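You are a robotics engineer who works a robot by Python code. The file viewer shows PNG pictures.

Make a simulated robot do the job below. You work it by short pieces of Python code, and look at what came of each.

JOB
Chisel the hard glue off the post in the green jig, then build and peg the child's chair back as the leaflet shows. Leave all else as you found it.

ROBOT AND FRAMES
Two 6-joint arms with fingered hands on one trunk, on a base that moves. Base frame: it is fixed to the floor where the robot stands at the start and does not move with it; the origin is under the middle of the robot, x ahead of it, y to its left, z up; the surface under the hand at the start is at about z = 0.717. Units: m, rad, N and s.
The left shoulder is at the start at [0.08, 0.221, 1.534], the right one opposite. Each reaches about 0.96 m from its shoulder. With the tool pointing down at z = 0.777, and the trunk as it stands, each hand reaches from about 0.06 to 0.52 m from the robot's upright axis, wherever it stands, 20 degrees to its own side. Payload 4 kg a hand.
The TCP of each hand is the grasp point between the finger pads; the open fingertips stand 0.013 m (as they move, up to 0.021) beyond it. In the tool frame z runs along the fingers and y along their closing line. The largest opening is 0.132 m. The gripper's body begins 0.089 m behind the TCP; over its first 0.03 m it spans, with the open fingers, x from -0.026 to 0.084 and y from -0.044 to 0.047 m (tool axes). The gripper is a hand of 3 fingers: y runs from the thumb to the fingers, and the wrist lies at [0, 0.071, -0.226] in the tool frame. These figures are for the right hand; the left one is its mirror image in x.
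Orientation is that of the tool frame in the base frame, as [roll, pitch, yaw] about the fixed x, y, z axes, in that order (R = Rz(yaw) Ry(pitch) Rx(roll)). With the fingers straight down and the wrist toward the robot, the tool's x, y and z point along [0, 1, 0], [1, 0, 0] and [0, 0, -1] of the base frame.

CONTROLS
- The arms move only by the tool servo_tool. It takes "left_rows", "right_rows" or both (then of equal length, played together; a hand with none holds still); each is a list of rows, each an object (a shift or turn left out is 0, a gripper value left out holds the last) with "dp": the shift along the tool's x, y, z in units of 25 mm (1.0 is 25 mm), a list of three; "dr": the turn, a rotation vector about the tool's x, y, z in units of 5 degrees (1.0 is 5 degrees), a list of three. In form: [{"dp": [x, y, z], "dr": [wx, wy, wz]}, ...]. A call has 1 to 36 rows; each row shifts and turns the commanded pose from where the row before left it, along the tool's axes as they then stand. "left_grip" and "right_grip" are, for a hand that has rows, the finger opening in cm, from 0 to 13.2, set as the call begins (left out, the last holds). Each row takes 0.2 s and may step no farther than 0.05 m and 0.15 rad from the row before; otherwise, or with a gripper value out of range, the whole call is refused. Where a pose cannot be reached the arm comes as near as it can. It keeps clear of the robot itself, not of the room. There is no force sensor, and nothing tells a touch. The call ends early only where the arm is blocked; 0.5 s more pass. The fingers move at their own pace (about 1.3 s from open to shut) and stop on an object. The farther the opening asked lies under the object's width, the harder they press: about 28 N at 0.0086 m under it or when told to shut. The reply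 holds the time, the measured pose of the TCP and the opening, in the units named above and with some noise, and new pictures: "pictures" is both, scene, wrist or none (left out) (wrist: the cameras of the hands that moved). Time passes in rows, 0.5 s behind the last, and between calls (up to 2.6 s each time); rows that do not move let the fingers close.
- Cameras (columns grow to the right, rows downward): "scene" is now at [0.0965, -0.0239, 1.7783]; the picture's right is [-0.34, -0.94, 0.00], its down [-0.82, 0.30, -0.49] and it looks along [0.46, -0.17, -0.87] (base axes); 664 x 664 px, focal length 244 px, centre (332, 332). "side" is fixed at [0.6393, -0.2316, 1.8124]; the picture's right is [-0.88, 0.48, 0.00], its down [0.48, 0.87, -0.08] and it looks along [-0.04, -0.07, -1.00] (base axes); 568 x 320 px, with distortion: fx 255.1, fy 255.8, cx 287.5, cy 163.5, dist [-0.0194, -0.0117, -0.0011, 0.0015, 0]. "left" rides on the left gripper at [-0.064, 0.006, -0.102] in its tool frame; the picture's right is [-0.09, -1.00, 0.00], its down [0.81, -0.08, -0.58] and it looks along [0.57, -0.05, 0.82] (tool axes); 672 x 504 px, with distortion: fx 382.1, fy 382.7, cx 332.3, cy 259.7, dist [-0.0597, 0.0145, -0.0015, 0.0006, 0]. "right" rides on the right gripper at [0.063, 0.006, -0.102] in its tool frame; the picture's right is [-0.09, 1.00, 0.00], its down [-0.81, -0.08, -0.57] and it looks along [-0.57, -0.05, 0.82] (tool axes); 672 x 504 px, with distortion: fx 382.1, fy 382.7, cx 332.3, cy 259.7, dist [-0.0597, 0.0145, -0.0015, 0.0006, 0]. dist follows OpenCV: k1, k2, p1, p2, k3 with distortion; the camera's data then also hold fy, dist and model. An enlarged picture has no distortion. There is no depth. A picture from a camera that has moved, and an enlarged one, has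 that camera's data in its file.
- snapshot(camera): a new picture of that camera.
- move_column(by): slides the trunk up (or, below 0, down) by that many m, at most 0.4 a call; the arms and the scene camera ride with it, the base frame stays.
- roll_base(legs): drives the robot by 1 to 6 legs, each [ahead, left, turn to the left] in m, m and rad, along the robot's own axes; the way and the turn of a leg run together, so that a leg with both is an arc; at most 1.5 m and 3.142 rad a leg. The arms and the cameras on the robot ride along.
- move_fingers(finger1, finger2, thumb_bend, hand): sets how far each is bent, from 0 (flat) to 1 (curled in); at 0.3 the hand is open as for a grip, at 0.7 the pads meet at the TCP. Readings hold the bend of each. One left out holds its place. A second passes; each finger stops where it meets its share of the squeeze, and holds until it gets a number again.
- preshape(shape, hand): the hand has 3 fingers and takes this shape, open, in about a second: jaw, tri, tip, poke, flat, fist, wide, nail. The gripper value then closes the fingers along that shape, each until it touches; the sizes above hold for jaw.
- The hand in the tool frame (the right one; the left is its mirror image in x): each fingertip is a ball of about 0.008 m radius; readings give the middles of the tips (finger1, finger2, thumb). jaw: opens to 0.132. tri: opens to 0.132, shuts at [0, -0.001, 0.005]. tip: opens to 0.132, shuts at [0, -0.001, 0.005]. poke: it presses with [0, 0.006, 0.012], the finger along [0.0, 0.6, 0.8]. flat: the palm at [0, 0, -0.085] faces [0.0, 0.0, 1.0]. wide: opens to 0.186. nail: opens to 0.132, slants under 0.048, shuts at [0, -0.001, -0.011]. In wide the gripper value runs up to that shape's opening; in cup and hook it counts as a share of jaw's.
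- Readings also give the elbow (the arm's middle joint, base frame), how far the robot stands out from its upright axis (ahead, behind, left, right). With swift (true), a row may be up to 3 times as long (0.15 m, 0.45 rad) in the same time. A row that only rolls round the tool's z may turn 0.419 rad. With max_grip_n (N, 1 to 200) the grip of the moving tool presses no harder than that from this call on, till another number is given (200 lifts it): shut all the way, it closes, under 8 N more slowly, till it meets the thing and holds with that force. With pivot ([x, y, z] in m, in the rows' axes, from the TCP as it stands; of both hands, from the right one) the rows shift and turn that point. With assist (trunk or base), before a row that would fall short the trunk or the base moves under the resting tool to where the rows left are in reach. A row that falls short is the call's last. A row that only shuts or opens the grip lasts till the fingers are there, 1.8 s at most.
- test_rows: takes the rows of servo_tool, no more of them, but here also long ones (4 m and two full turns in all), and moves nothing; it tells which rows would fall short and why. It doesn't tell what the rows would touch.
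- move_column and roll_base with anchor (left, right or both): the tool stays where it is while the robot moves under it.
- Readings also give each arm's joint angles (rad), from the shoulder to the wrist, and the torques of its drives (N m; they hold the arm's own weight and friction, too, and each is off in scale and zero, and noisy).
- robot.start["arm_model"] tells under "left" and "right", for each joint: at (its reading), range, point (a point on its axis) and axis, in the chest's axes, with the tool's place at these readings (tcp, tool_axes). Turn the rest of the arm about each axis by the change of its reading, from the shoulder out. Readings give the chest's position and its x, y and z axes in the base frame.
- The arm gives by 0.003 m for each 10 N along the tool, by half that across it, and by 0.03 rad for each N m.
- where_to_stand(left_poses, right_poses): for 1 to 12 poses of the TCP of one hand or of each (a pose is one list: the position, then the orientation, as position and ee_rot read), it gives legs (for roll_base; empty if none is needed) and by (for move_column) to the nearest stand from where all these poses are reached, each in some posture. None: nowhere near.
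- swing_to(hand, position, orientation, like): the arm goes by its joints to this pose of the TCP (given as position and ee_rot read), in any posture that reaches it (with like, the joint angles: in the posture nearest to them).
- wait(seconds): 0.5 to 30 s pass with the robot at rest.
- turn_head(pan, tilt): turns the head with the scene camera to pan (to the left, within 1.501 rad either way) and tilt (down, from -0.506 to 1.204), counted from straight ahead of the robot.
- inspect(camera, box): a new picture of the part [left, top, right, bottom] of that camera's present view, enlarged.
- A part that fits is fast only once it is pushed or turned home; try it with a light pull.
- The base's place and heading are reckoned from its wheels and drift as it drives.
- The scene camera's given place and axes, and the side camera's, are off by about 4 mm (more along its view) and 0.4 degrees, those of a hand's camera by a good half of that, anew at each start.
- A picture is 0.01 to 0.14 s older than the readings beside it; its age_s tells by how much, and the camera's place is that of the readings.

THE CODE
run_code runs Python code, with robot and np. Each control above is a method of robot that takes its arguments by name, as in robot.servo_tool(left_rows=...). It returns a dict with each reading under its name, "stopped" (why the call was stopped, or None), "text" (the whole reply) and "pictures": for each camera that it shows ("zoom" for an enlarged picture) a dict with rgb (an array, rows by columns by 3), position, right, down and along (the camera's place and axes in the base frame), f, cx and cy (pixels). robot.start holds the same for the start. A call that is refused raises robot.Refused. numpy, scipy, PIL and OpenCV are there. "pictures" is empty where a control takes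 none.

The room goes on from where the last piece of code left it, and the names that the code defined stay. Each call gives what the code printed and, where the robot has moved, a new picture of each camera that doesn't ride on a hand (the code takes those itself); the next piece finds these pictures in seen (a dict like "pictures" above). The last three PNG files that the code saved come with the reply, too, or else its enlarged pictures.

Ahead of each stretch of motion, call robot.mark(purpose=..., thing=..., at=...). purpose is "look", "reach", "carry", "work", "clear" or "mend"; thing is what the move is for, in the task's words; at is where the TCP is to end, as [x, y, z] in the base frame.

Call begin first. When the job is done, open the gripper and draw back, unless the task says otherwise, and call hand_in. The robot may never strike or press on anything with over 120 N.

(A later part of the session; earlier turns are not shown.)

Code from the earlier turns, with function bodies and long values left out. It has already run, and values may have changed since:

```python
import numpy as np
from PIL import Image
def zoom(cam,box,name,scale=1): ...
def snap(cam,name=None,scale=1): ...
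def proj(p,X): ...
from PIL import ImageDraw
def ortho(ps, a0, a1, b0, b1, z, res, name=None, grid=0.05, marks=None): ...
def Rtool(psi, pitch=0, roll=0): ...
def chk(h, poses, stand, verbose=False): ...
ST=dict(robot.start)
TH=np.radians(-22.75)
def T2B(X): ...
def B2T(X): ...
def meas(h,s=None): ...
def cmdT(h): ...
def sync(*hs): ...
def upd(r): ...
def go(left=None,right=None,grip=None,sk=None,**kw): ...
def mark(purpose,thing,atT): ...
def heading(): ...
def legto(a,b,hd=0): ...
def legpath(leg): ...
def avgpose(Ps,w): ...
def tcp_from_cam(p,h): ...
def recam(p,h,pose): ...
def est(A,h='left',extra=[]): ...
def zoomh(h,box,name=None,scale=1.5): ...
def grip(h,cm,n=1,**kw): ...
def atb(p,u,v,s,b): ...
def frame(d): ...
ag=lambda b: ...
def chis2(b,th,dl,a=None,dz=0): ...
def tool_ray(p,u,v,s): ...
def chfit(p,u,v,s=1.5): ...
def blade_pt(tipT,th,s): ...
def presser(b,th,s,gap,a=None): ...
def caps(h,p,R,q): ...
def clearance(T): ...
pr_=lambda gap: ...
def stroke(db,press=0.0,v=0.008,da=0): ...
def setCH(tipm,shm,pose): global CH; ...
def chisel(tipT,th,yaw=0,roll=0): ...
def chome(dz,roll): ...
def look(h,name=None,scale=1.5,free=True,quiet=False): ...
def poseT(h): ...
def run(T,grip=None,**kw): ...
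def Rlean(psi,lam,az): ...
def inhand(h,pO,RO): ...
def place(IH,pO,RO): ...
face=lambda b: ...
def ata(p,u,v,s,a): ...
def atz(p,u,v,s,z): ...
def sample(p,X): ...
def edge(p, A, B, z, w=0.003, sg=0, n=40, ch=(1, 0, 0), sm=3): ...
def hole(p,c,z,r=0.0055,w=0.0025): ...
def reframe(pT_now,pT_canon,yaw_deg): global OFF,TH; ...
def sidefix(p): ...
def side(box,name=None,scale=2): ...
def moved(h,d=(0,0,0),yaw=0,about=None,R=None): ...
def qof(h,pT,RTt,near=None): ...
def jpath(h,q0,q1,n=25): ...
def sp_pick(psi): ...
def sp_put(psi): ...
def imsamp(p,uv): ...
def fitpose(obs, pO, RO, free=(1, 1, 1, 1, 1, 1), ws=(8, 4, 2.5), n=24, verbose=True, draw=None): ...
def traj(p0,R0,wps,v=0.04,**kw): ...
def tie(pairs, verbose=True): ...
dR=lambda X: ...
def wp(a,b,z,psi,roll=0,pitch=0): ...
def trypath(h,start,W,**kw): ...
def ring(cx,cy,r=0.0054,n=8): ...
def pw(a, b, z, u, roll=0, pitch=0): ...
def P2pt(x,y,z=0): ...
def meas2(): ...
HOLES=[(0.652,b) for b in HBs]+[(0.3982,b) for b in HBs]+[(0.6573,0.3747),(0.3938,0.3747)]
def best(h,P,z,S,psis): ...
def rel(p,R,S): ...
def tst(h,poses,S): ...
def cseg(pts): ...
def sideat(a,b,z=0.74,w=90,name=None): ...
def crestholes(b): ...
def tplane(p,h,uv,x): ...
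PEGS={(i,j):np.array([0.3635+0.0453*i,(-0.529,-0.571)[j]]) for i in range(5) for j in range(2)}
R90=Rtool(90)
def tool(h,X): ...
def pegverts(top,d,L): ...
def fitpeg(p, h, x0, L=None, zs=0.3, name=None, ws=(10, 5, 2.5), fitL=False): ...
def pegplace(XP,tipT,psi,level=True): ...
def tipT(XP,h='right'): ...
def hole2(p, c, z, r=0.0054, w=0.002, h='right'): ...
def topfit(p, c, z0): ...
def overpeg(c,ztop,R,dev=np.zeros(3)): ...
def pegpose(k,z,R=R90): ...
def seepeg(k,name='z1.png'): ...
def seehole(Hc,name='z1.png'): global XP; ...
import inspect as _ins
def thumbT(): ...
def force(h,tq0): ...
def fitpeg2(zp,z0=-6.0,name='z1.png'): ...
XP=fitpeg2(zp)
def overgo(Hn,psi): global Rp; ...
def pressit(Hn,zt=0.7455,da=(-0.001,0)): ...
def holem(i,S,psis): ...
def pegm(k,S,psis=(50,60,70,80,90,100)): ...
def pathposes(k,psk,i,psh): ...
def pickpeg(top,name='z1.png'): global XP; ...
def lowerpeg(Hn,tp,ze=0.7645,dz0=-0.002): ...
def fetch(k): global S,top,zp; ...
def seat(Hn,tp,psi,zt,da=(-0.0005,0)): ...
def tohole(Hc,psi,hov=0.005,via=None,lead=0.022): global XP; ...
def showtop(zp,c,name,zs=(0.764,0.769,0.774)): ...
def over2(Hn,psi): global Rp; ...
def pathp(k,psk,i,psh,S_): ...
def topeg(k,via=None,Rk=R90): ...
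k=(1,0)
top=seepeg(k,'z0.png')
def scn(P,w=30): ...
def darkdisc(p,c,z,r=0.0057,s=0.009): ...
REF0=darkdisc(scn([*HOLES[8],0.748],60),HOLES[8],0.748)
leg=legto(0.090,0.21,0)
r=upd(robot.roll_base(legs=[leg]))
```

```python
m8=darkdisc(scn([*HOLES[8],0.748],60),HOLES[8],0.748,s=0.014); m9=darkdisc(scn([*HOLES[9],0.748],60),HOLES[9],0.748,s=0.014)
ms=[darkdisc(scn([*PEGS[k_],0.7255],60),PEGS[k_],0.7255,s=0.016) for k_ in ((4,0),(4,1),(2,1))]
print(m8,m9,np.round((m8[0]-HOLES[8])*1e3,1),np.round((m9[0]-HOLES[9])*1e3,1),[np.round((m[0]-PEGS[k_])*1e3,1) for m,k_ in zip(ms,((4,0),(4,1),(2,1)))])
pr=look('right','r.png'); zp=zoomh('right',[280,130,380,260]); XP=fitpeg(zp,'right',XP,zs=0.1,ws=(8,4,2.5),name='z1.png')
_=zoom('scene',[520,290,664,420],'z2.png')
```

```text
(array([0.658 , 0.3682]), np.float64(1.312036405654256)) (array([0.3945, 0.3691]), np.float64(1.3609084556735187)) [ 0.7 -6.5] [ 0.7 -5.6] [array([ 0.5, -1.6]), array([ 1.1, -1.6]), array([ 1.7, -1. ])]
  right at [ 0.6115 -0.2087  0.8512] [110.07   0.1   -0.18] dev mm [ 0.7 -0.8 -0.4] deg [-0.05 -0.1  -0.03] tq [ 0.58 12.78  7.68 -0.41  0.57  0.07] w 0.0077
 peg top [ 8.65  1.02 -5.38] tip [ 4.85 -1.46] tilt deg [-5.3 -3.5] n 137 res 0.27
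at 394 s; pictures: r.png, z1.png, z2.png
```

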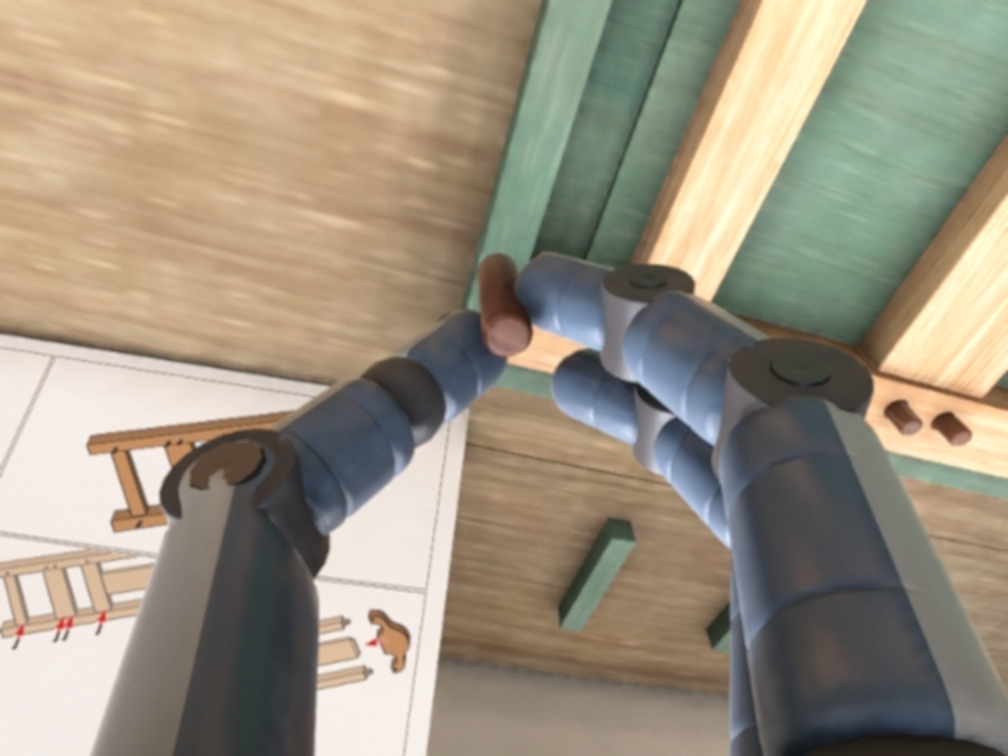

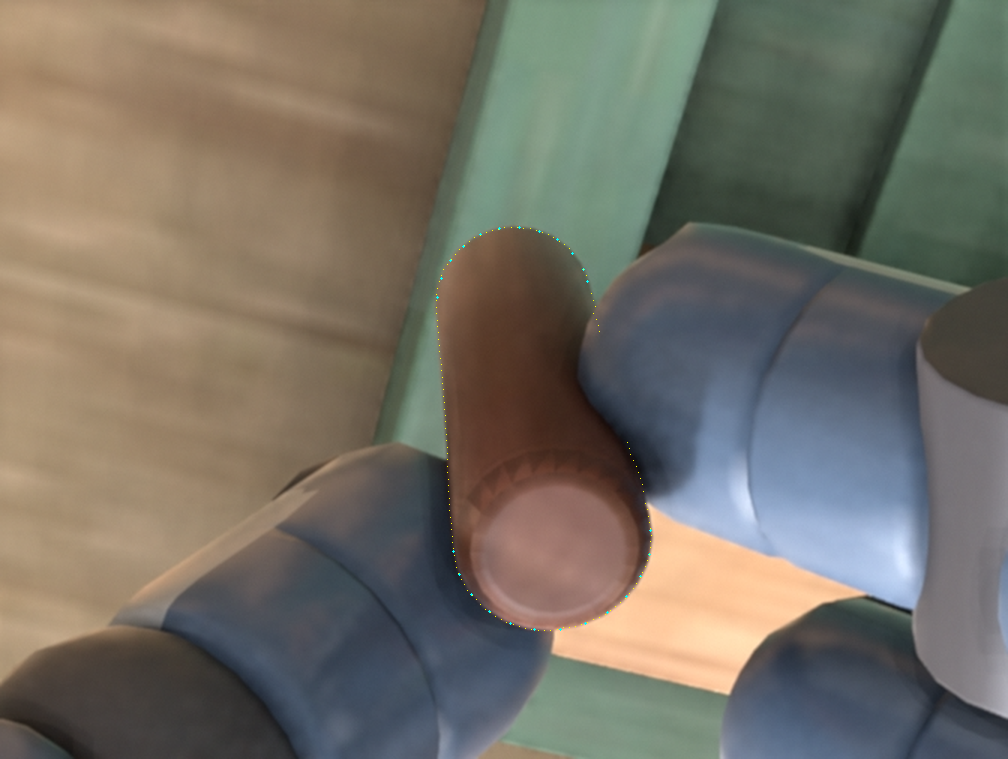

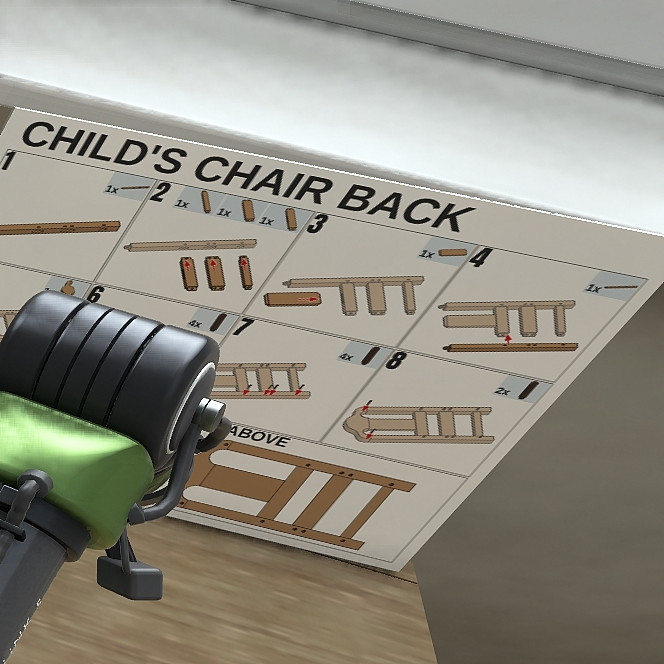

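```python
za=zoomh('right',[45,270,165,360],'z0.png'); zb=zoomh('right',[560,245,672,329],'z1.png')
im=Image.open('z1.png'); dr=ImageDraw.Draw(im); th=np.linspace(0,2*np.pi,40); D=np.stack([np.cos(th),np.sin(th),0*th],1)
for c in ((0.652,-0.0078),(0.652,0.0188)):
    for z,r_,col in ((0.748,0.0057,(0,255,255)),(0.7645,0.0036,(255,255,0))):
        for u,v in (proj(zb,T2B(np.array([*c,z])+r_*D))+.5)*1.5: dr.ellipse([u-1,v-1,u+1,v+1],fill=col)
im.save('z1.png')
```

```text
at 394 s; pictures: z0.png, z1.png
```

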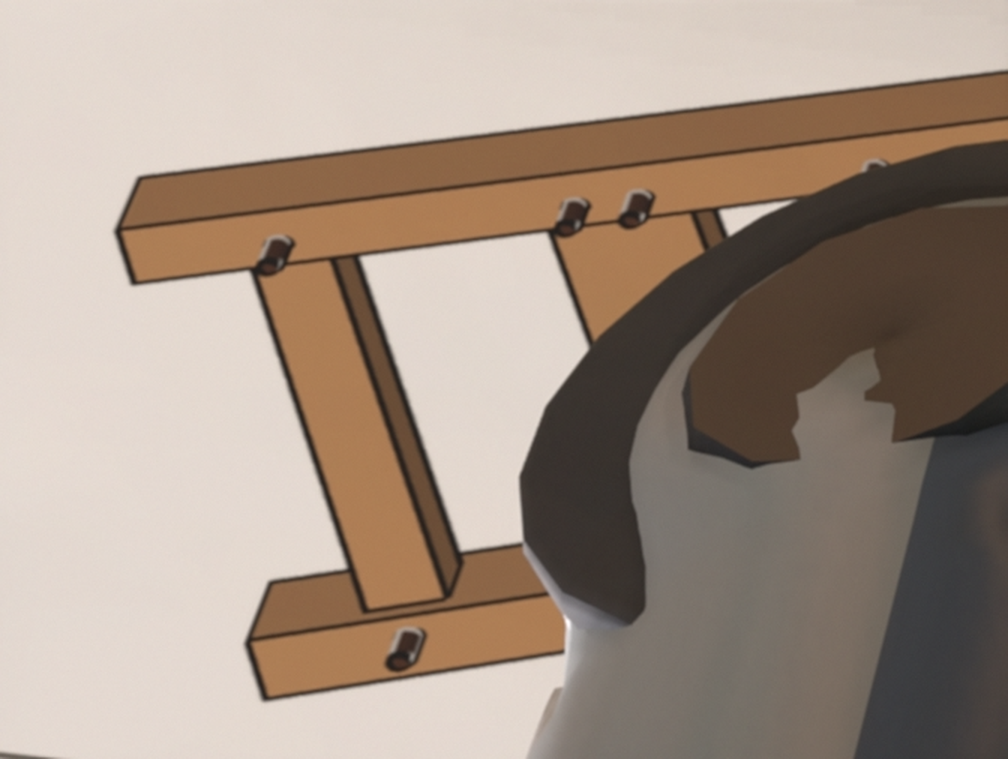

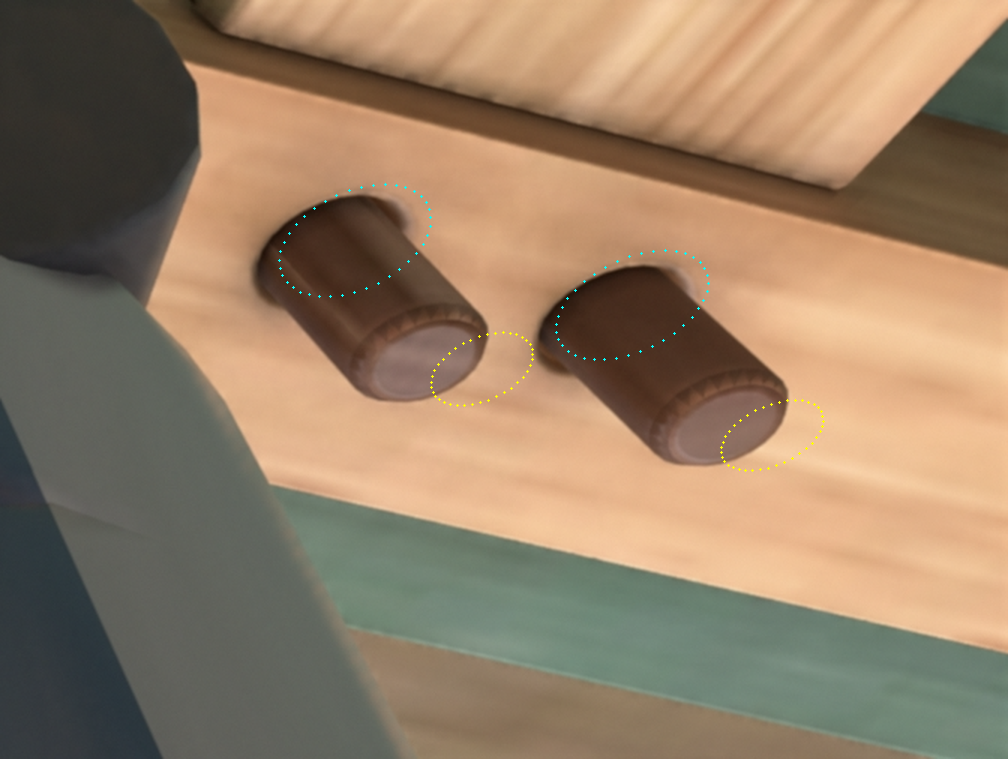

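```python
DH=np.array([-0.0003,-0.003])
S=(*B2T(ST['chest position'])[:2],np.degrees(heading()-TH),ST['chest position'][2])
def tohole2(Hc,psi,hov,W0,lead=0.022):
    tg=pegplace(XP,[*(np.array(Hc)+DH),0.748+hov],psi); mark('carry','peg',tg[0]-[0,0,0.024])
    pv=W0[-1][0] if W0 else cmdT('right')[0]; d=tg[0]-pv; d[2]=0; d/=np.linalg.norm(d)
    pp=overpeg(Hc,0.745,Rtool(psi)); print(' margin',chk('right',[tg,(tg[0]-[0,0,0.025],tg[1]),pp],S)[0])
    go(right=W0+[(np.array([*(tg[0]-d*lead)[:2],0.825]),tg[1]),tg],v=0.047,blend=0.02)
    return seehole(np.array(Hc)+DH)
Hn,tp,zp,pr=tohole2(HOLES[8],192,0.007,[],lead=0.035)
```

```text
margin 0.401381544299866
  right at [0.6519 0.3781 0.7902] [-168.      5.31   -3.41] dev mm [-4.1 -1.7  0.4] deg [ 0.02 -0.07 -0.15] tq [ 1.14 19.5   8.43 -0.33  0.5   0.05] w 0.0071
 peg top [ 8.81  1.02 -5.41] tip [ 4.83 -1.8 ] tilt deg [-5.6 -3.9] n 142 res 0.34
 hole [0.6578 0.371 ] 5.42 tip [0.6539 0.3704 0.7554] err mm [-3.9 -0.6] axis [0.5 0.4]
at 397 s; pictures: scene, side, r.png, z1.png
```

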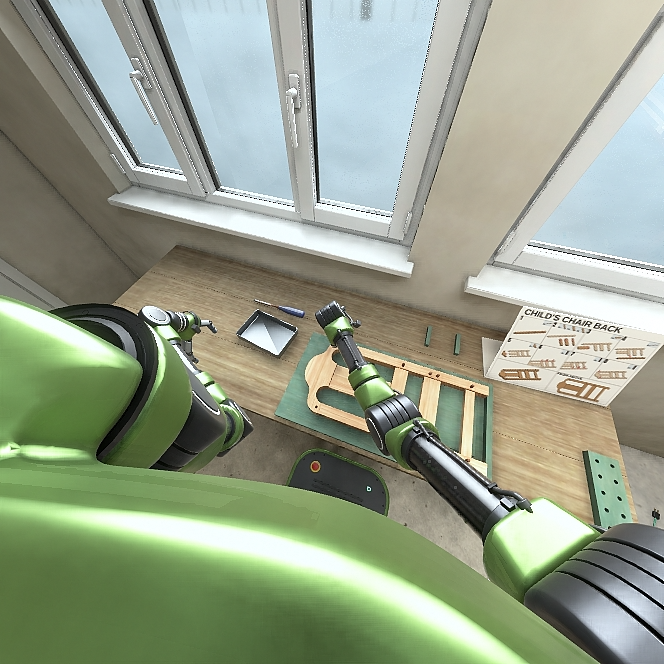

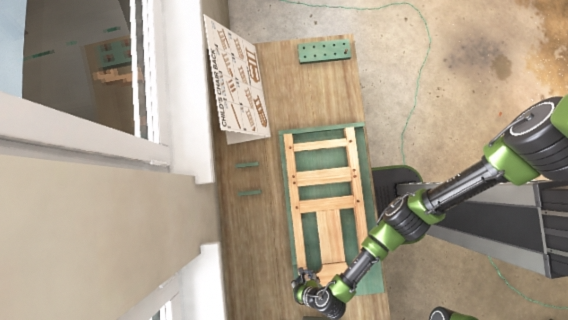

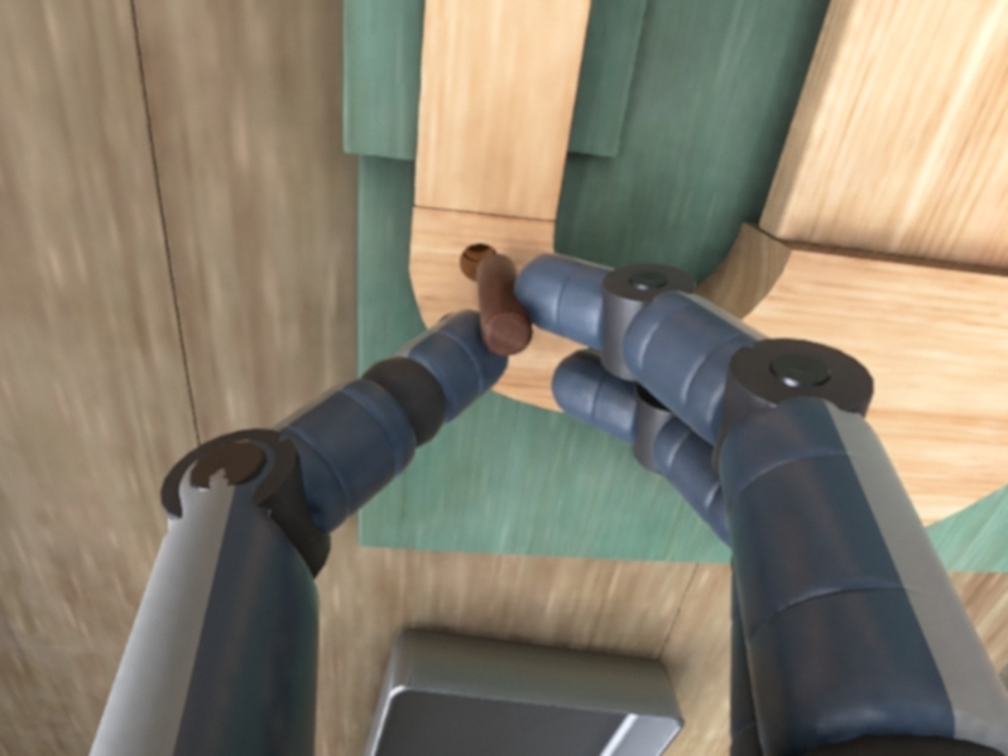

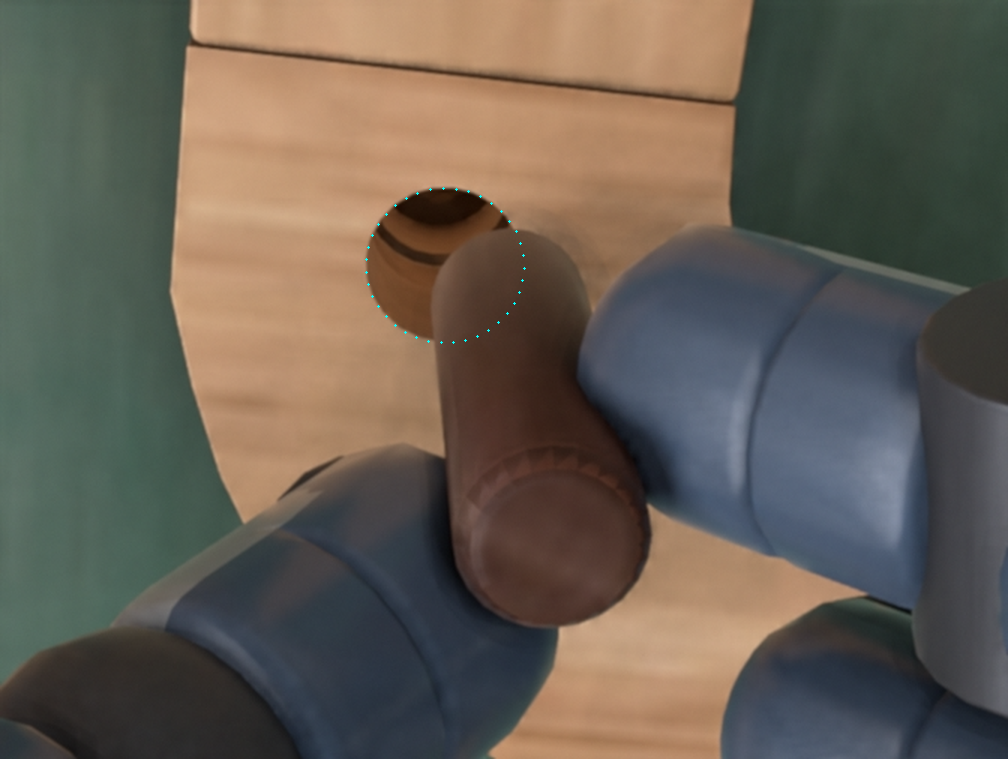

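```python
d=Hn-tp[:2]
go(right=[moved('right',(d[0],d[1],-0.003))],v=0.004)
Hn,tp,zp,pr=seehole(Hn)
```

```text
right at [0.6574 0.3783 0.786 ] [-167.99    5.29   -3.36] dev mm [ 0.9 -0.6 -1.1] deg [ 0.03 -0.06 -0.01] tq [ 0.87 19.02  8.59 -0.24  0.36 -0.01] w 0.0071
 peg top [ 8.87  1.02 -5.49] tip [ 4.89 -1.8 ] tilt deg [-5.6 -3.9] n 142 res 0.31
 hole [0.6571 0.3713] 5.46 tip [0.6584 0.3706 0.7518] err mm [ 1.4 -0.7] axis [0.5 0.4]
at 399 s; pictures: scene, side, r.png, z1.png
```

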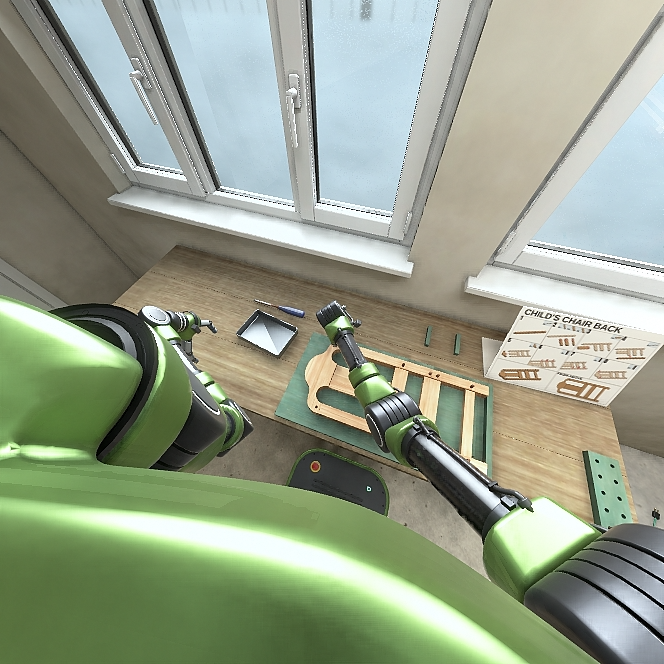

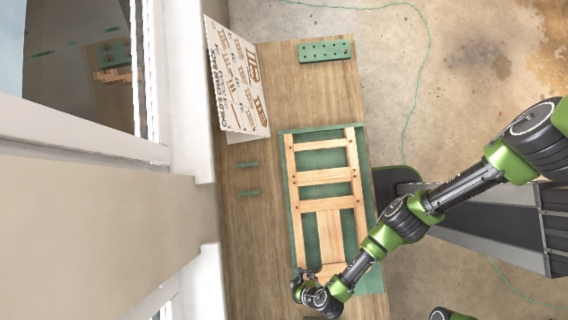

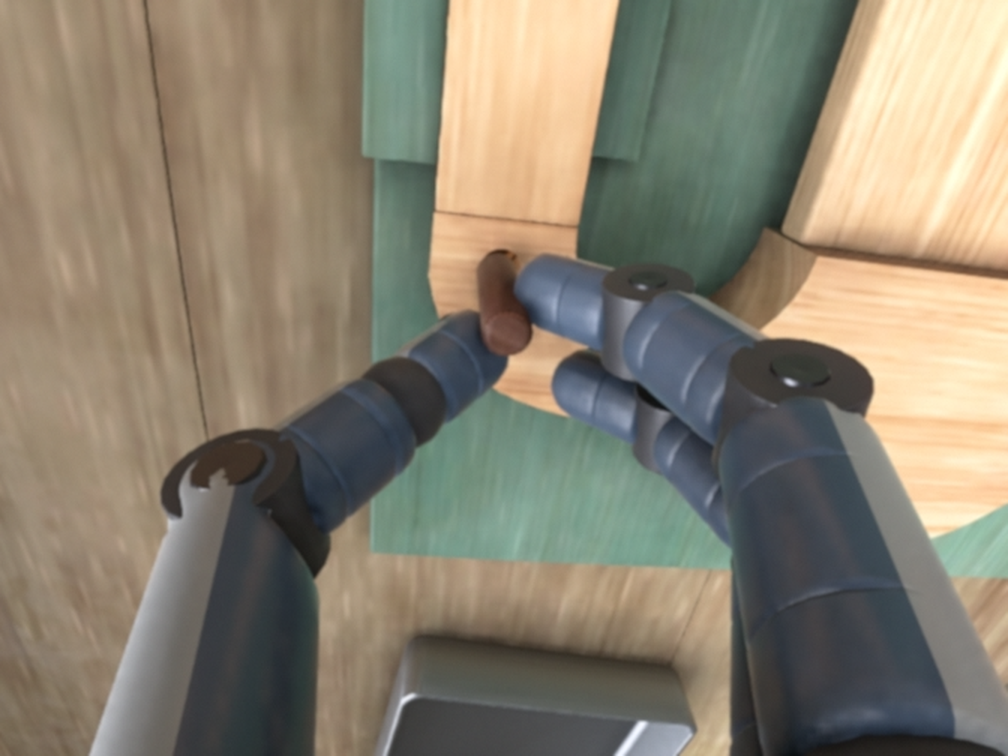

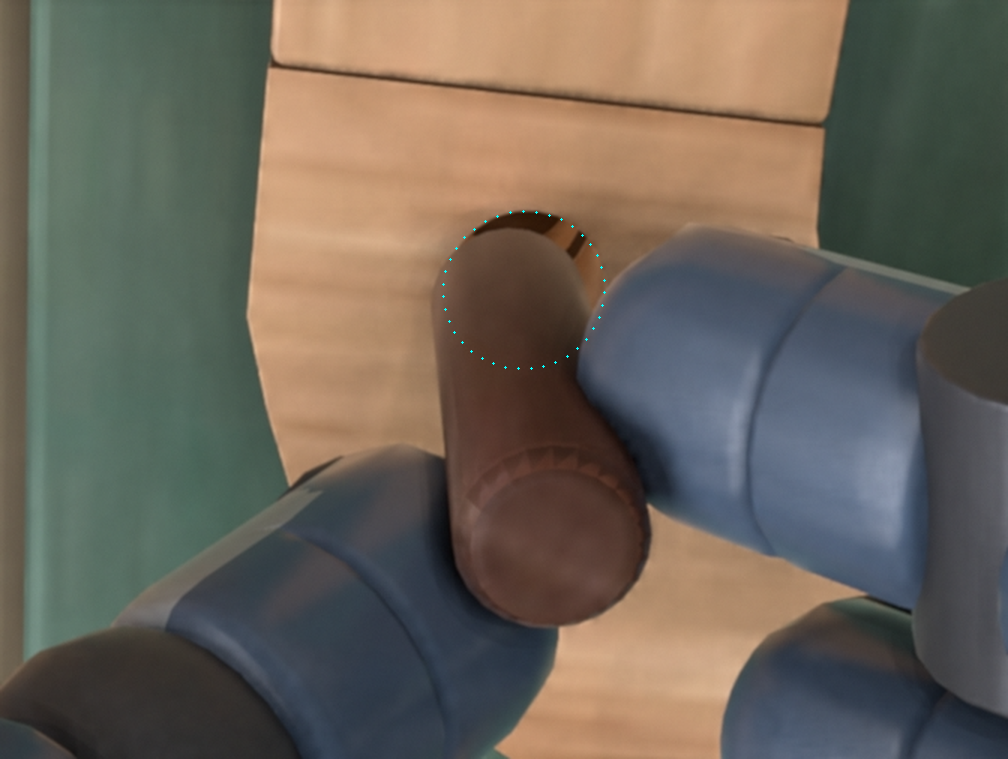

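```python
X2=lowerpeg(Hn+[-0.0002,-0.0002],tp,0.7655,dz0=-0.0005)
```

```text
right at [0.6568 0.3779 0.7648] [-168.04    5.34   -3.39] dev mm [ 1.3 -1.2 -0.7] deg [-0.04 -0.01 -0.06] tq [ 0.8  19.52  8.03 -0.44  0.68  0.07] w 0.0071
 peg top [ 8.42  0.86 -4.83] tip [ 5.4  -1.96] tilt deg [-4.2 -3.9] n 145 res 0.61
 tip [0.6584 0.3693 0.7294] slip [-0.44 -0.16  0.65  0.51 -0.16]
at 401 s; pictures: scene, side, r.png, z1.png
```

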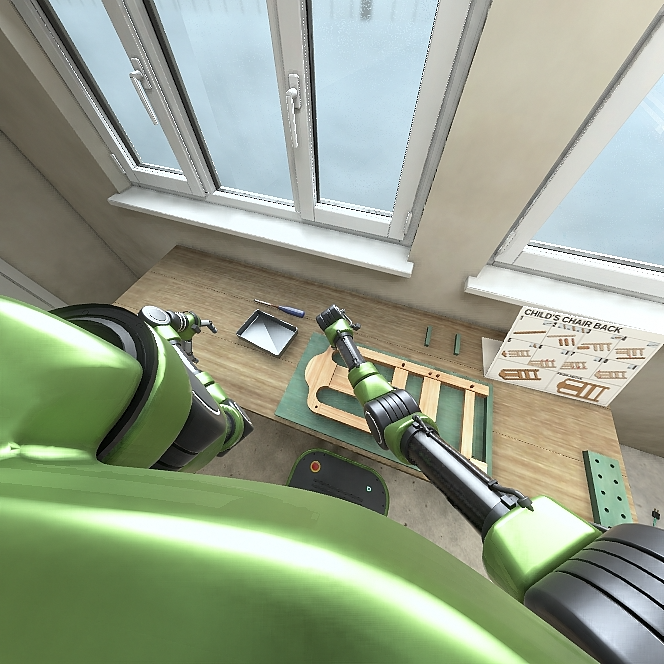

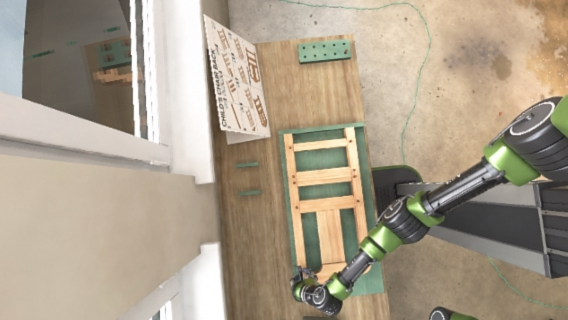

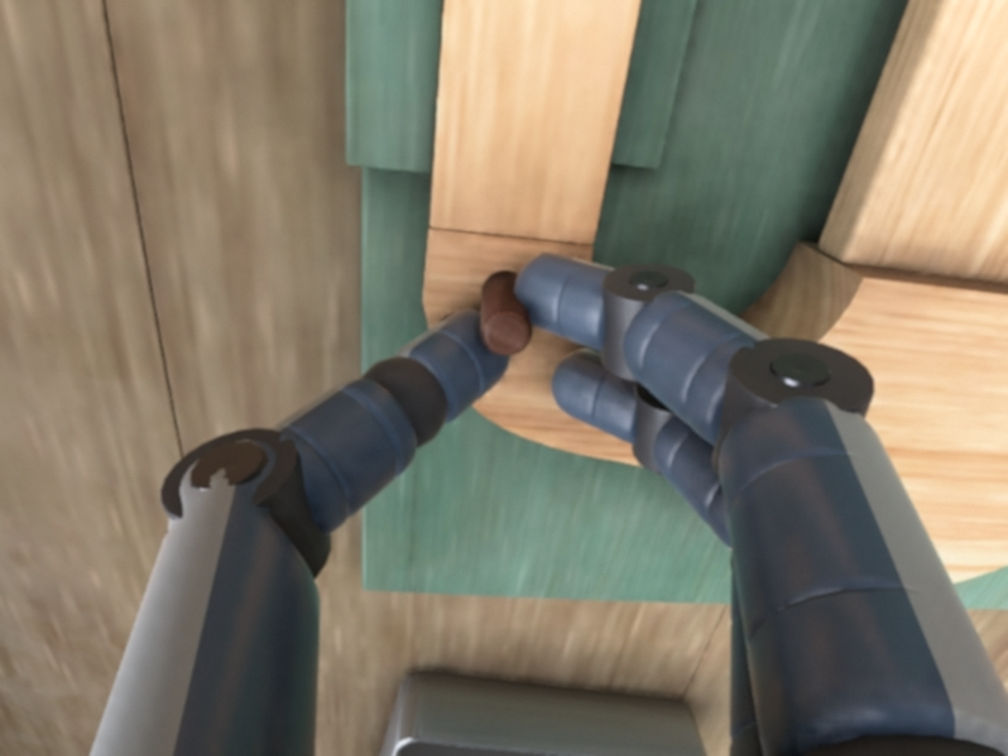

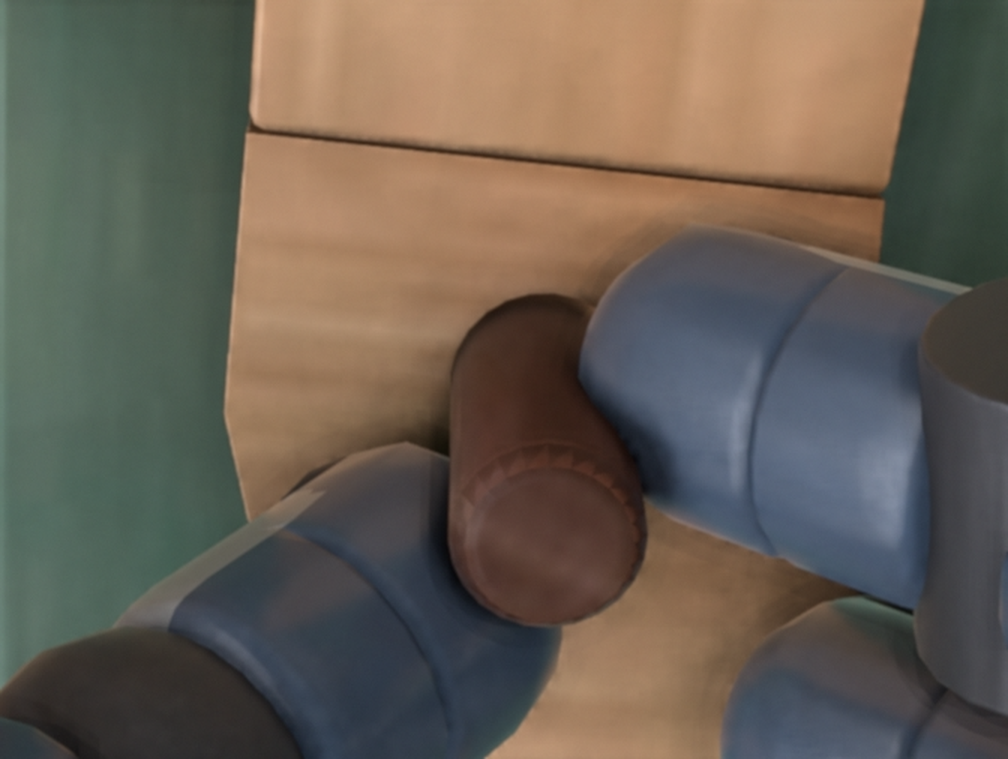

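```python
grip('right',1.8)
pr=look('right',free=False); zp=zoomh('right',[280,130,380,260],'z0.png')
Hn2,_=hole2(zp,Hn,0.748,r=0.0054,w=0.0015); print(Hn,Hn2); showtop(zp,Hn2,'z0.png')
over2(Hn,192); zp=pressit(Hn,0.7465,(-0.0012,0))
```

```text
right at [0.6571 0.3779 0.7645] [-168.      5.33   -3.38] dev mm [ 1.6 -1.2 -1. ] deg [-0.04 -0.02 -0.02] tq [ 0.31 19.21  8.4  -0.29  0.41  0.01] w 0.0108
[0.6571 0.3713] [0.6572 0.3723]
  right at [0.6414 0.3676 0.7884] [-167.74    0.01   -0.  ] dev mm [ 1.7  0.  -0.1] deg [-0.01  0.    0.26] tq [ 0.87 16.99  8.59 -0.15  0.62 -0.02] w 0.0176
 thumb [0.6587 0.3714 0.7836] err [1.7 0.1]
  right at [0.6429 0.3685 0.7748] [-167.79   -0.07    1.45] dev mm [ 4.5  0.9 15.3] deg [ 0.37 -1.4   0.21] tq [-1.46  0.96 -2.5   1.57 -1.14  0.39] w 0.0192
  thumb [0.6568 0.3713 0.7724] [0.0002, -0.0141, 0.0028] dtq [ -2.33 -16.03 -11.09   1.72  -1.76   0.41]
at 405 s; pictures: scene, side, z0.png, r.png, z1.png
```

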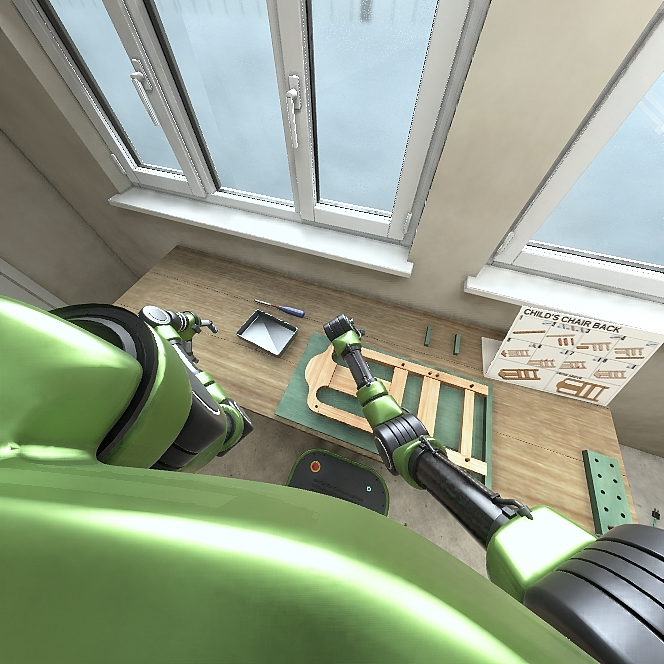

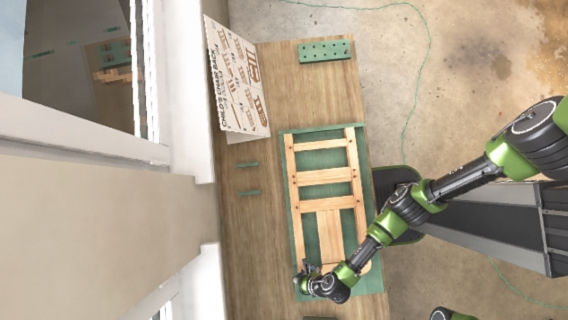

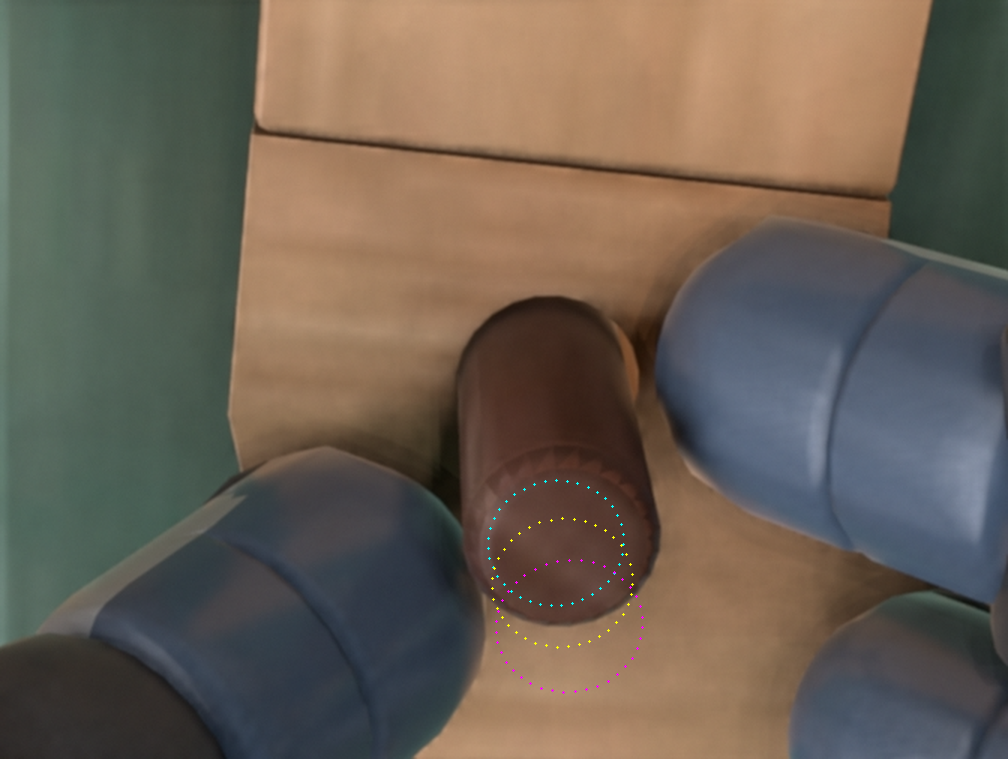

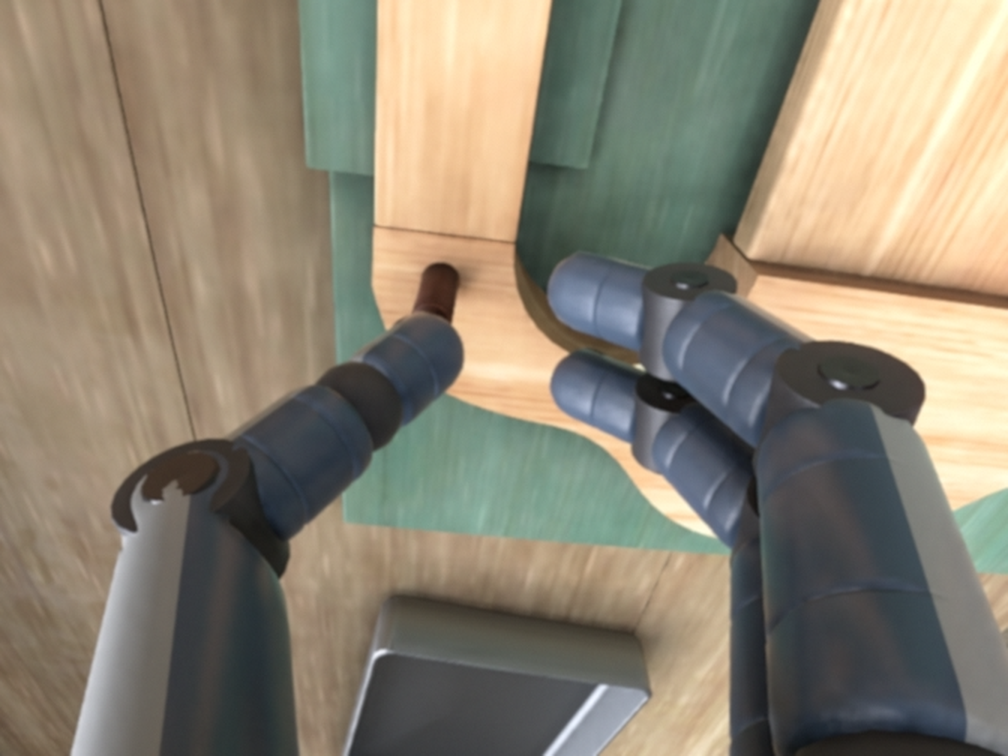

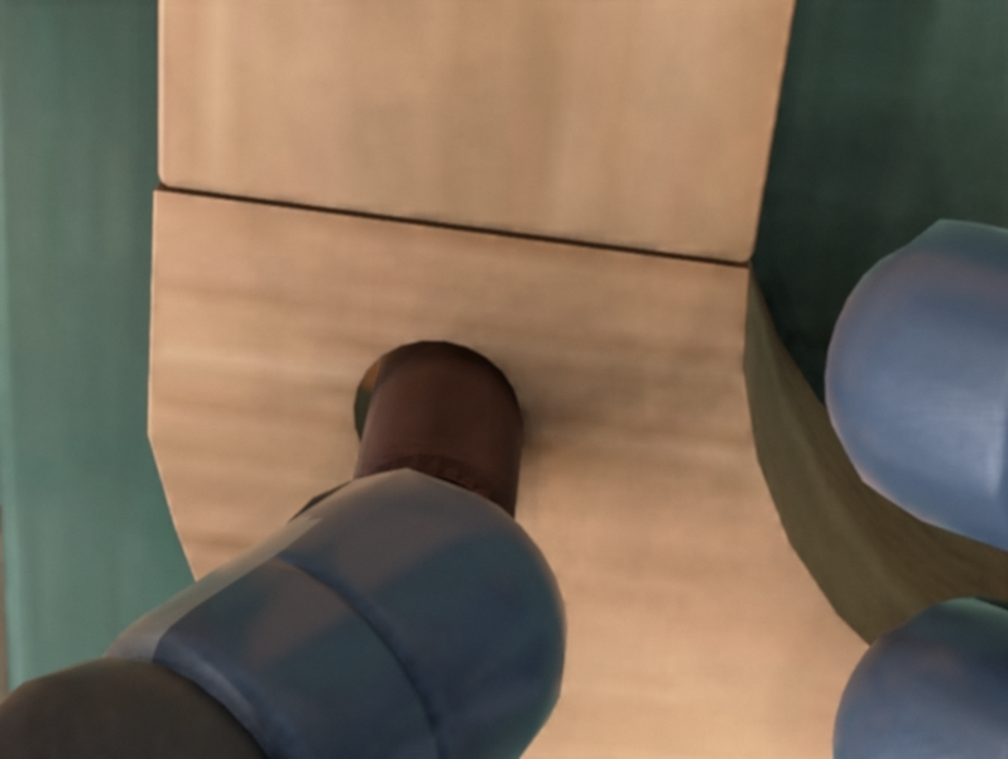

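```python
k=(0,0); R70=Rtool(72)
topeg(k,[(np.array([0.555,0.10,0.815]),Rtool(150)),(np.array([0.48,-0.17,0.812]),Rtool(108))],R70); top=seepeg(k,'z0.png')
```

```text
right at [ 0.3721 -0.5303  0.7725] [72.13  0.07 -0.29] dev mm [ 1.5  1.4 -0.5] deg [ 0.29 -0.02  0.13] tq [ 0.04 15.08  8.61 -0.34  0.39  0.07] w 0.0187
 peg top [ 0.3623 -0.5313] in tool [ 8.8 -3.7 22. ]
at 411 s; pictures: scene, side, z0.png
```

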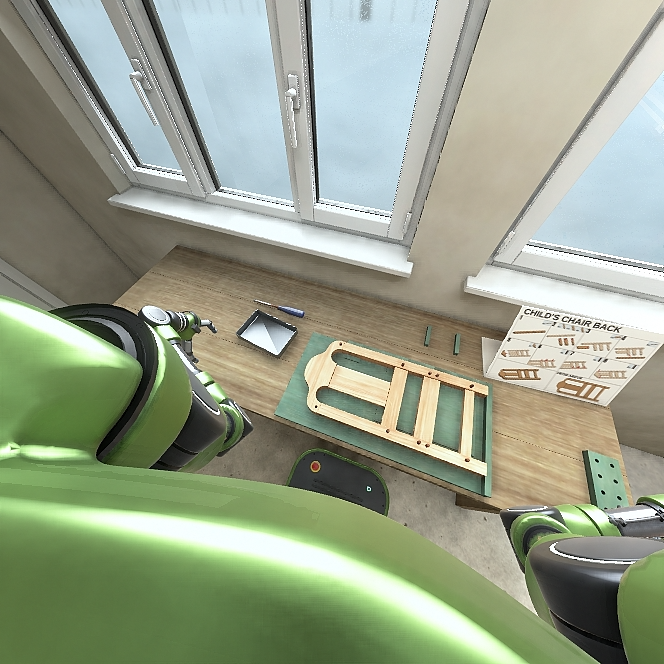

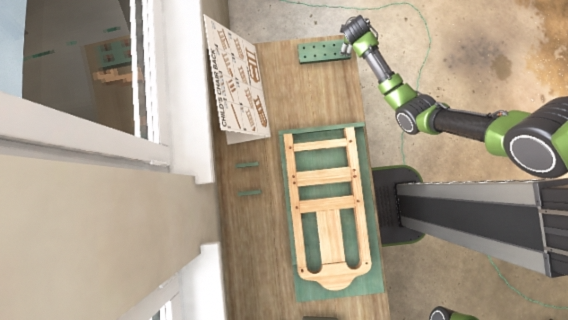

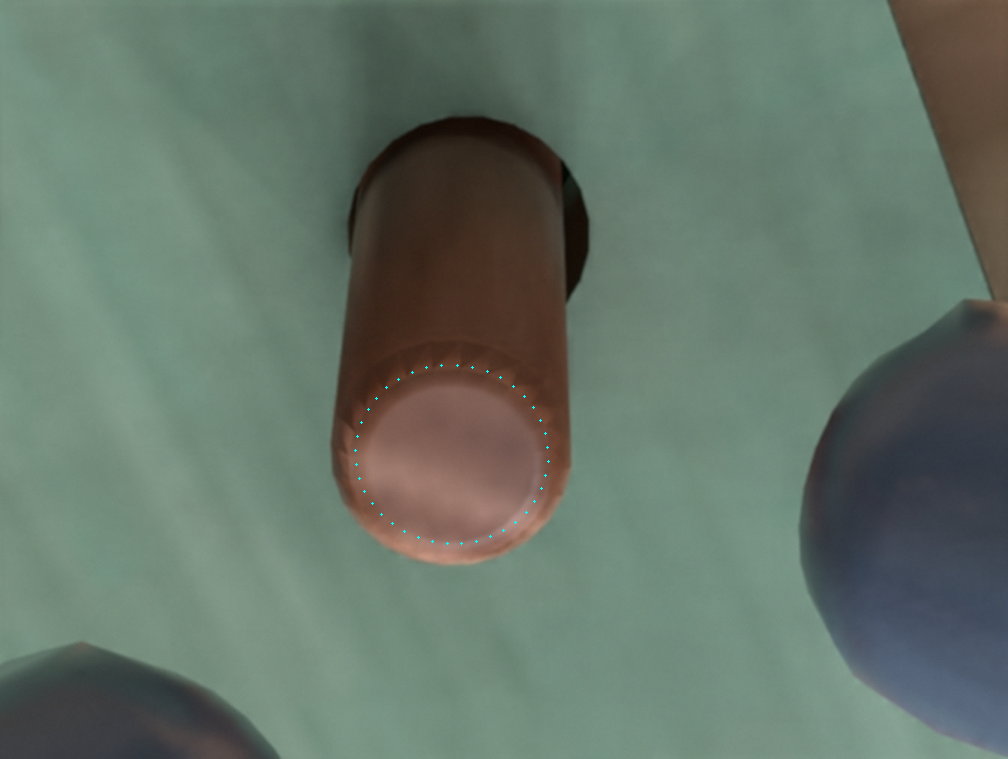

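```python
_=zoom('scene',[290,325,500,500],'z2.png',1.5)
zp=pickpeg(top,'z1.png')
```

```text
right at [ 0.3693 -0.5348  0.7476] [72.13  0.14 -0.28] dev mm [ 0.1 -1.3  0.1] deg [0.06 0.06 0.02] tq [ 0.87 16.14  7.8  -0.38  0.54  0.05] w 0.0187
  peg in tool [ 7.5  0.7 -3.5]
  [[0.0124, 0.0109, 0.0054], [-0.0118, 0.0171, 0.0049], [0.0003, -0.0093, 0.0044]] [0.68, 0.65, 0.7]
  right at [ 0.3683 -0.535   0.7994] [72.15  0.07 -0.27] dev mm [-0.9 -0.7 -0.2] deg [-0.01 -0.04  0.03] tq [ 0.76 16.1   8.42 -0.22  0.44 -0.02] w 0.0074
 peg top [ 7.67  0.53 -4.76] tip [ 6.44 -0.19] tilt deg [-1.7 -1. ] n 135 res 0.17
at 415 s; pictures: scene, side, z2.png, z1.png
```

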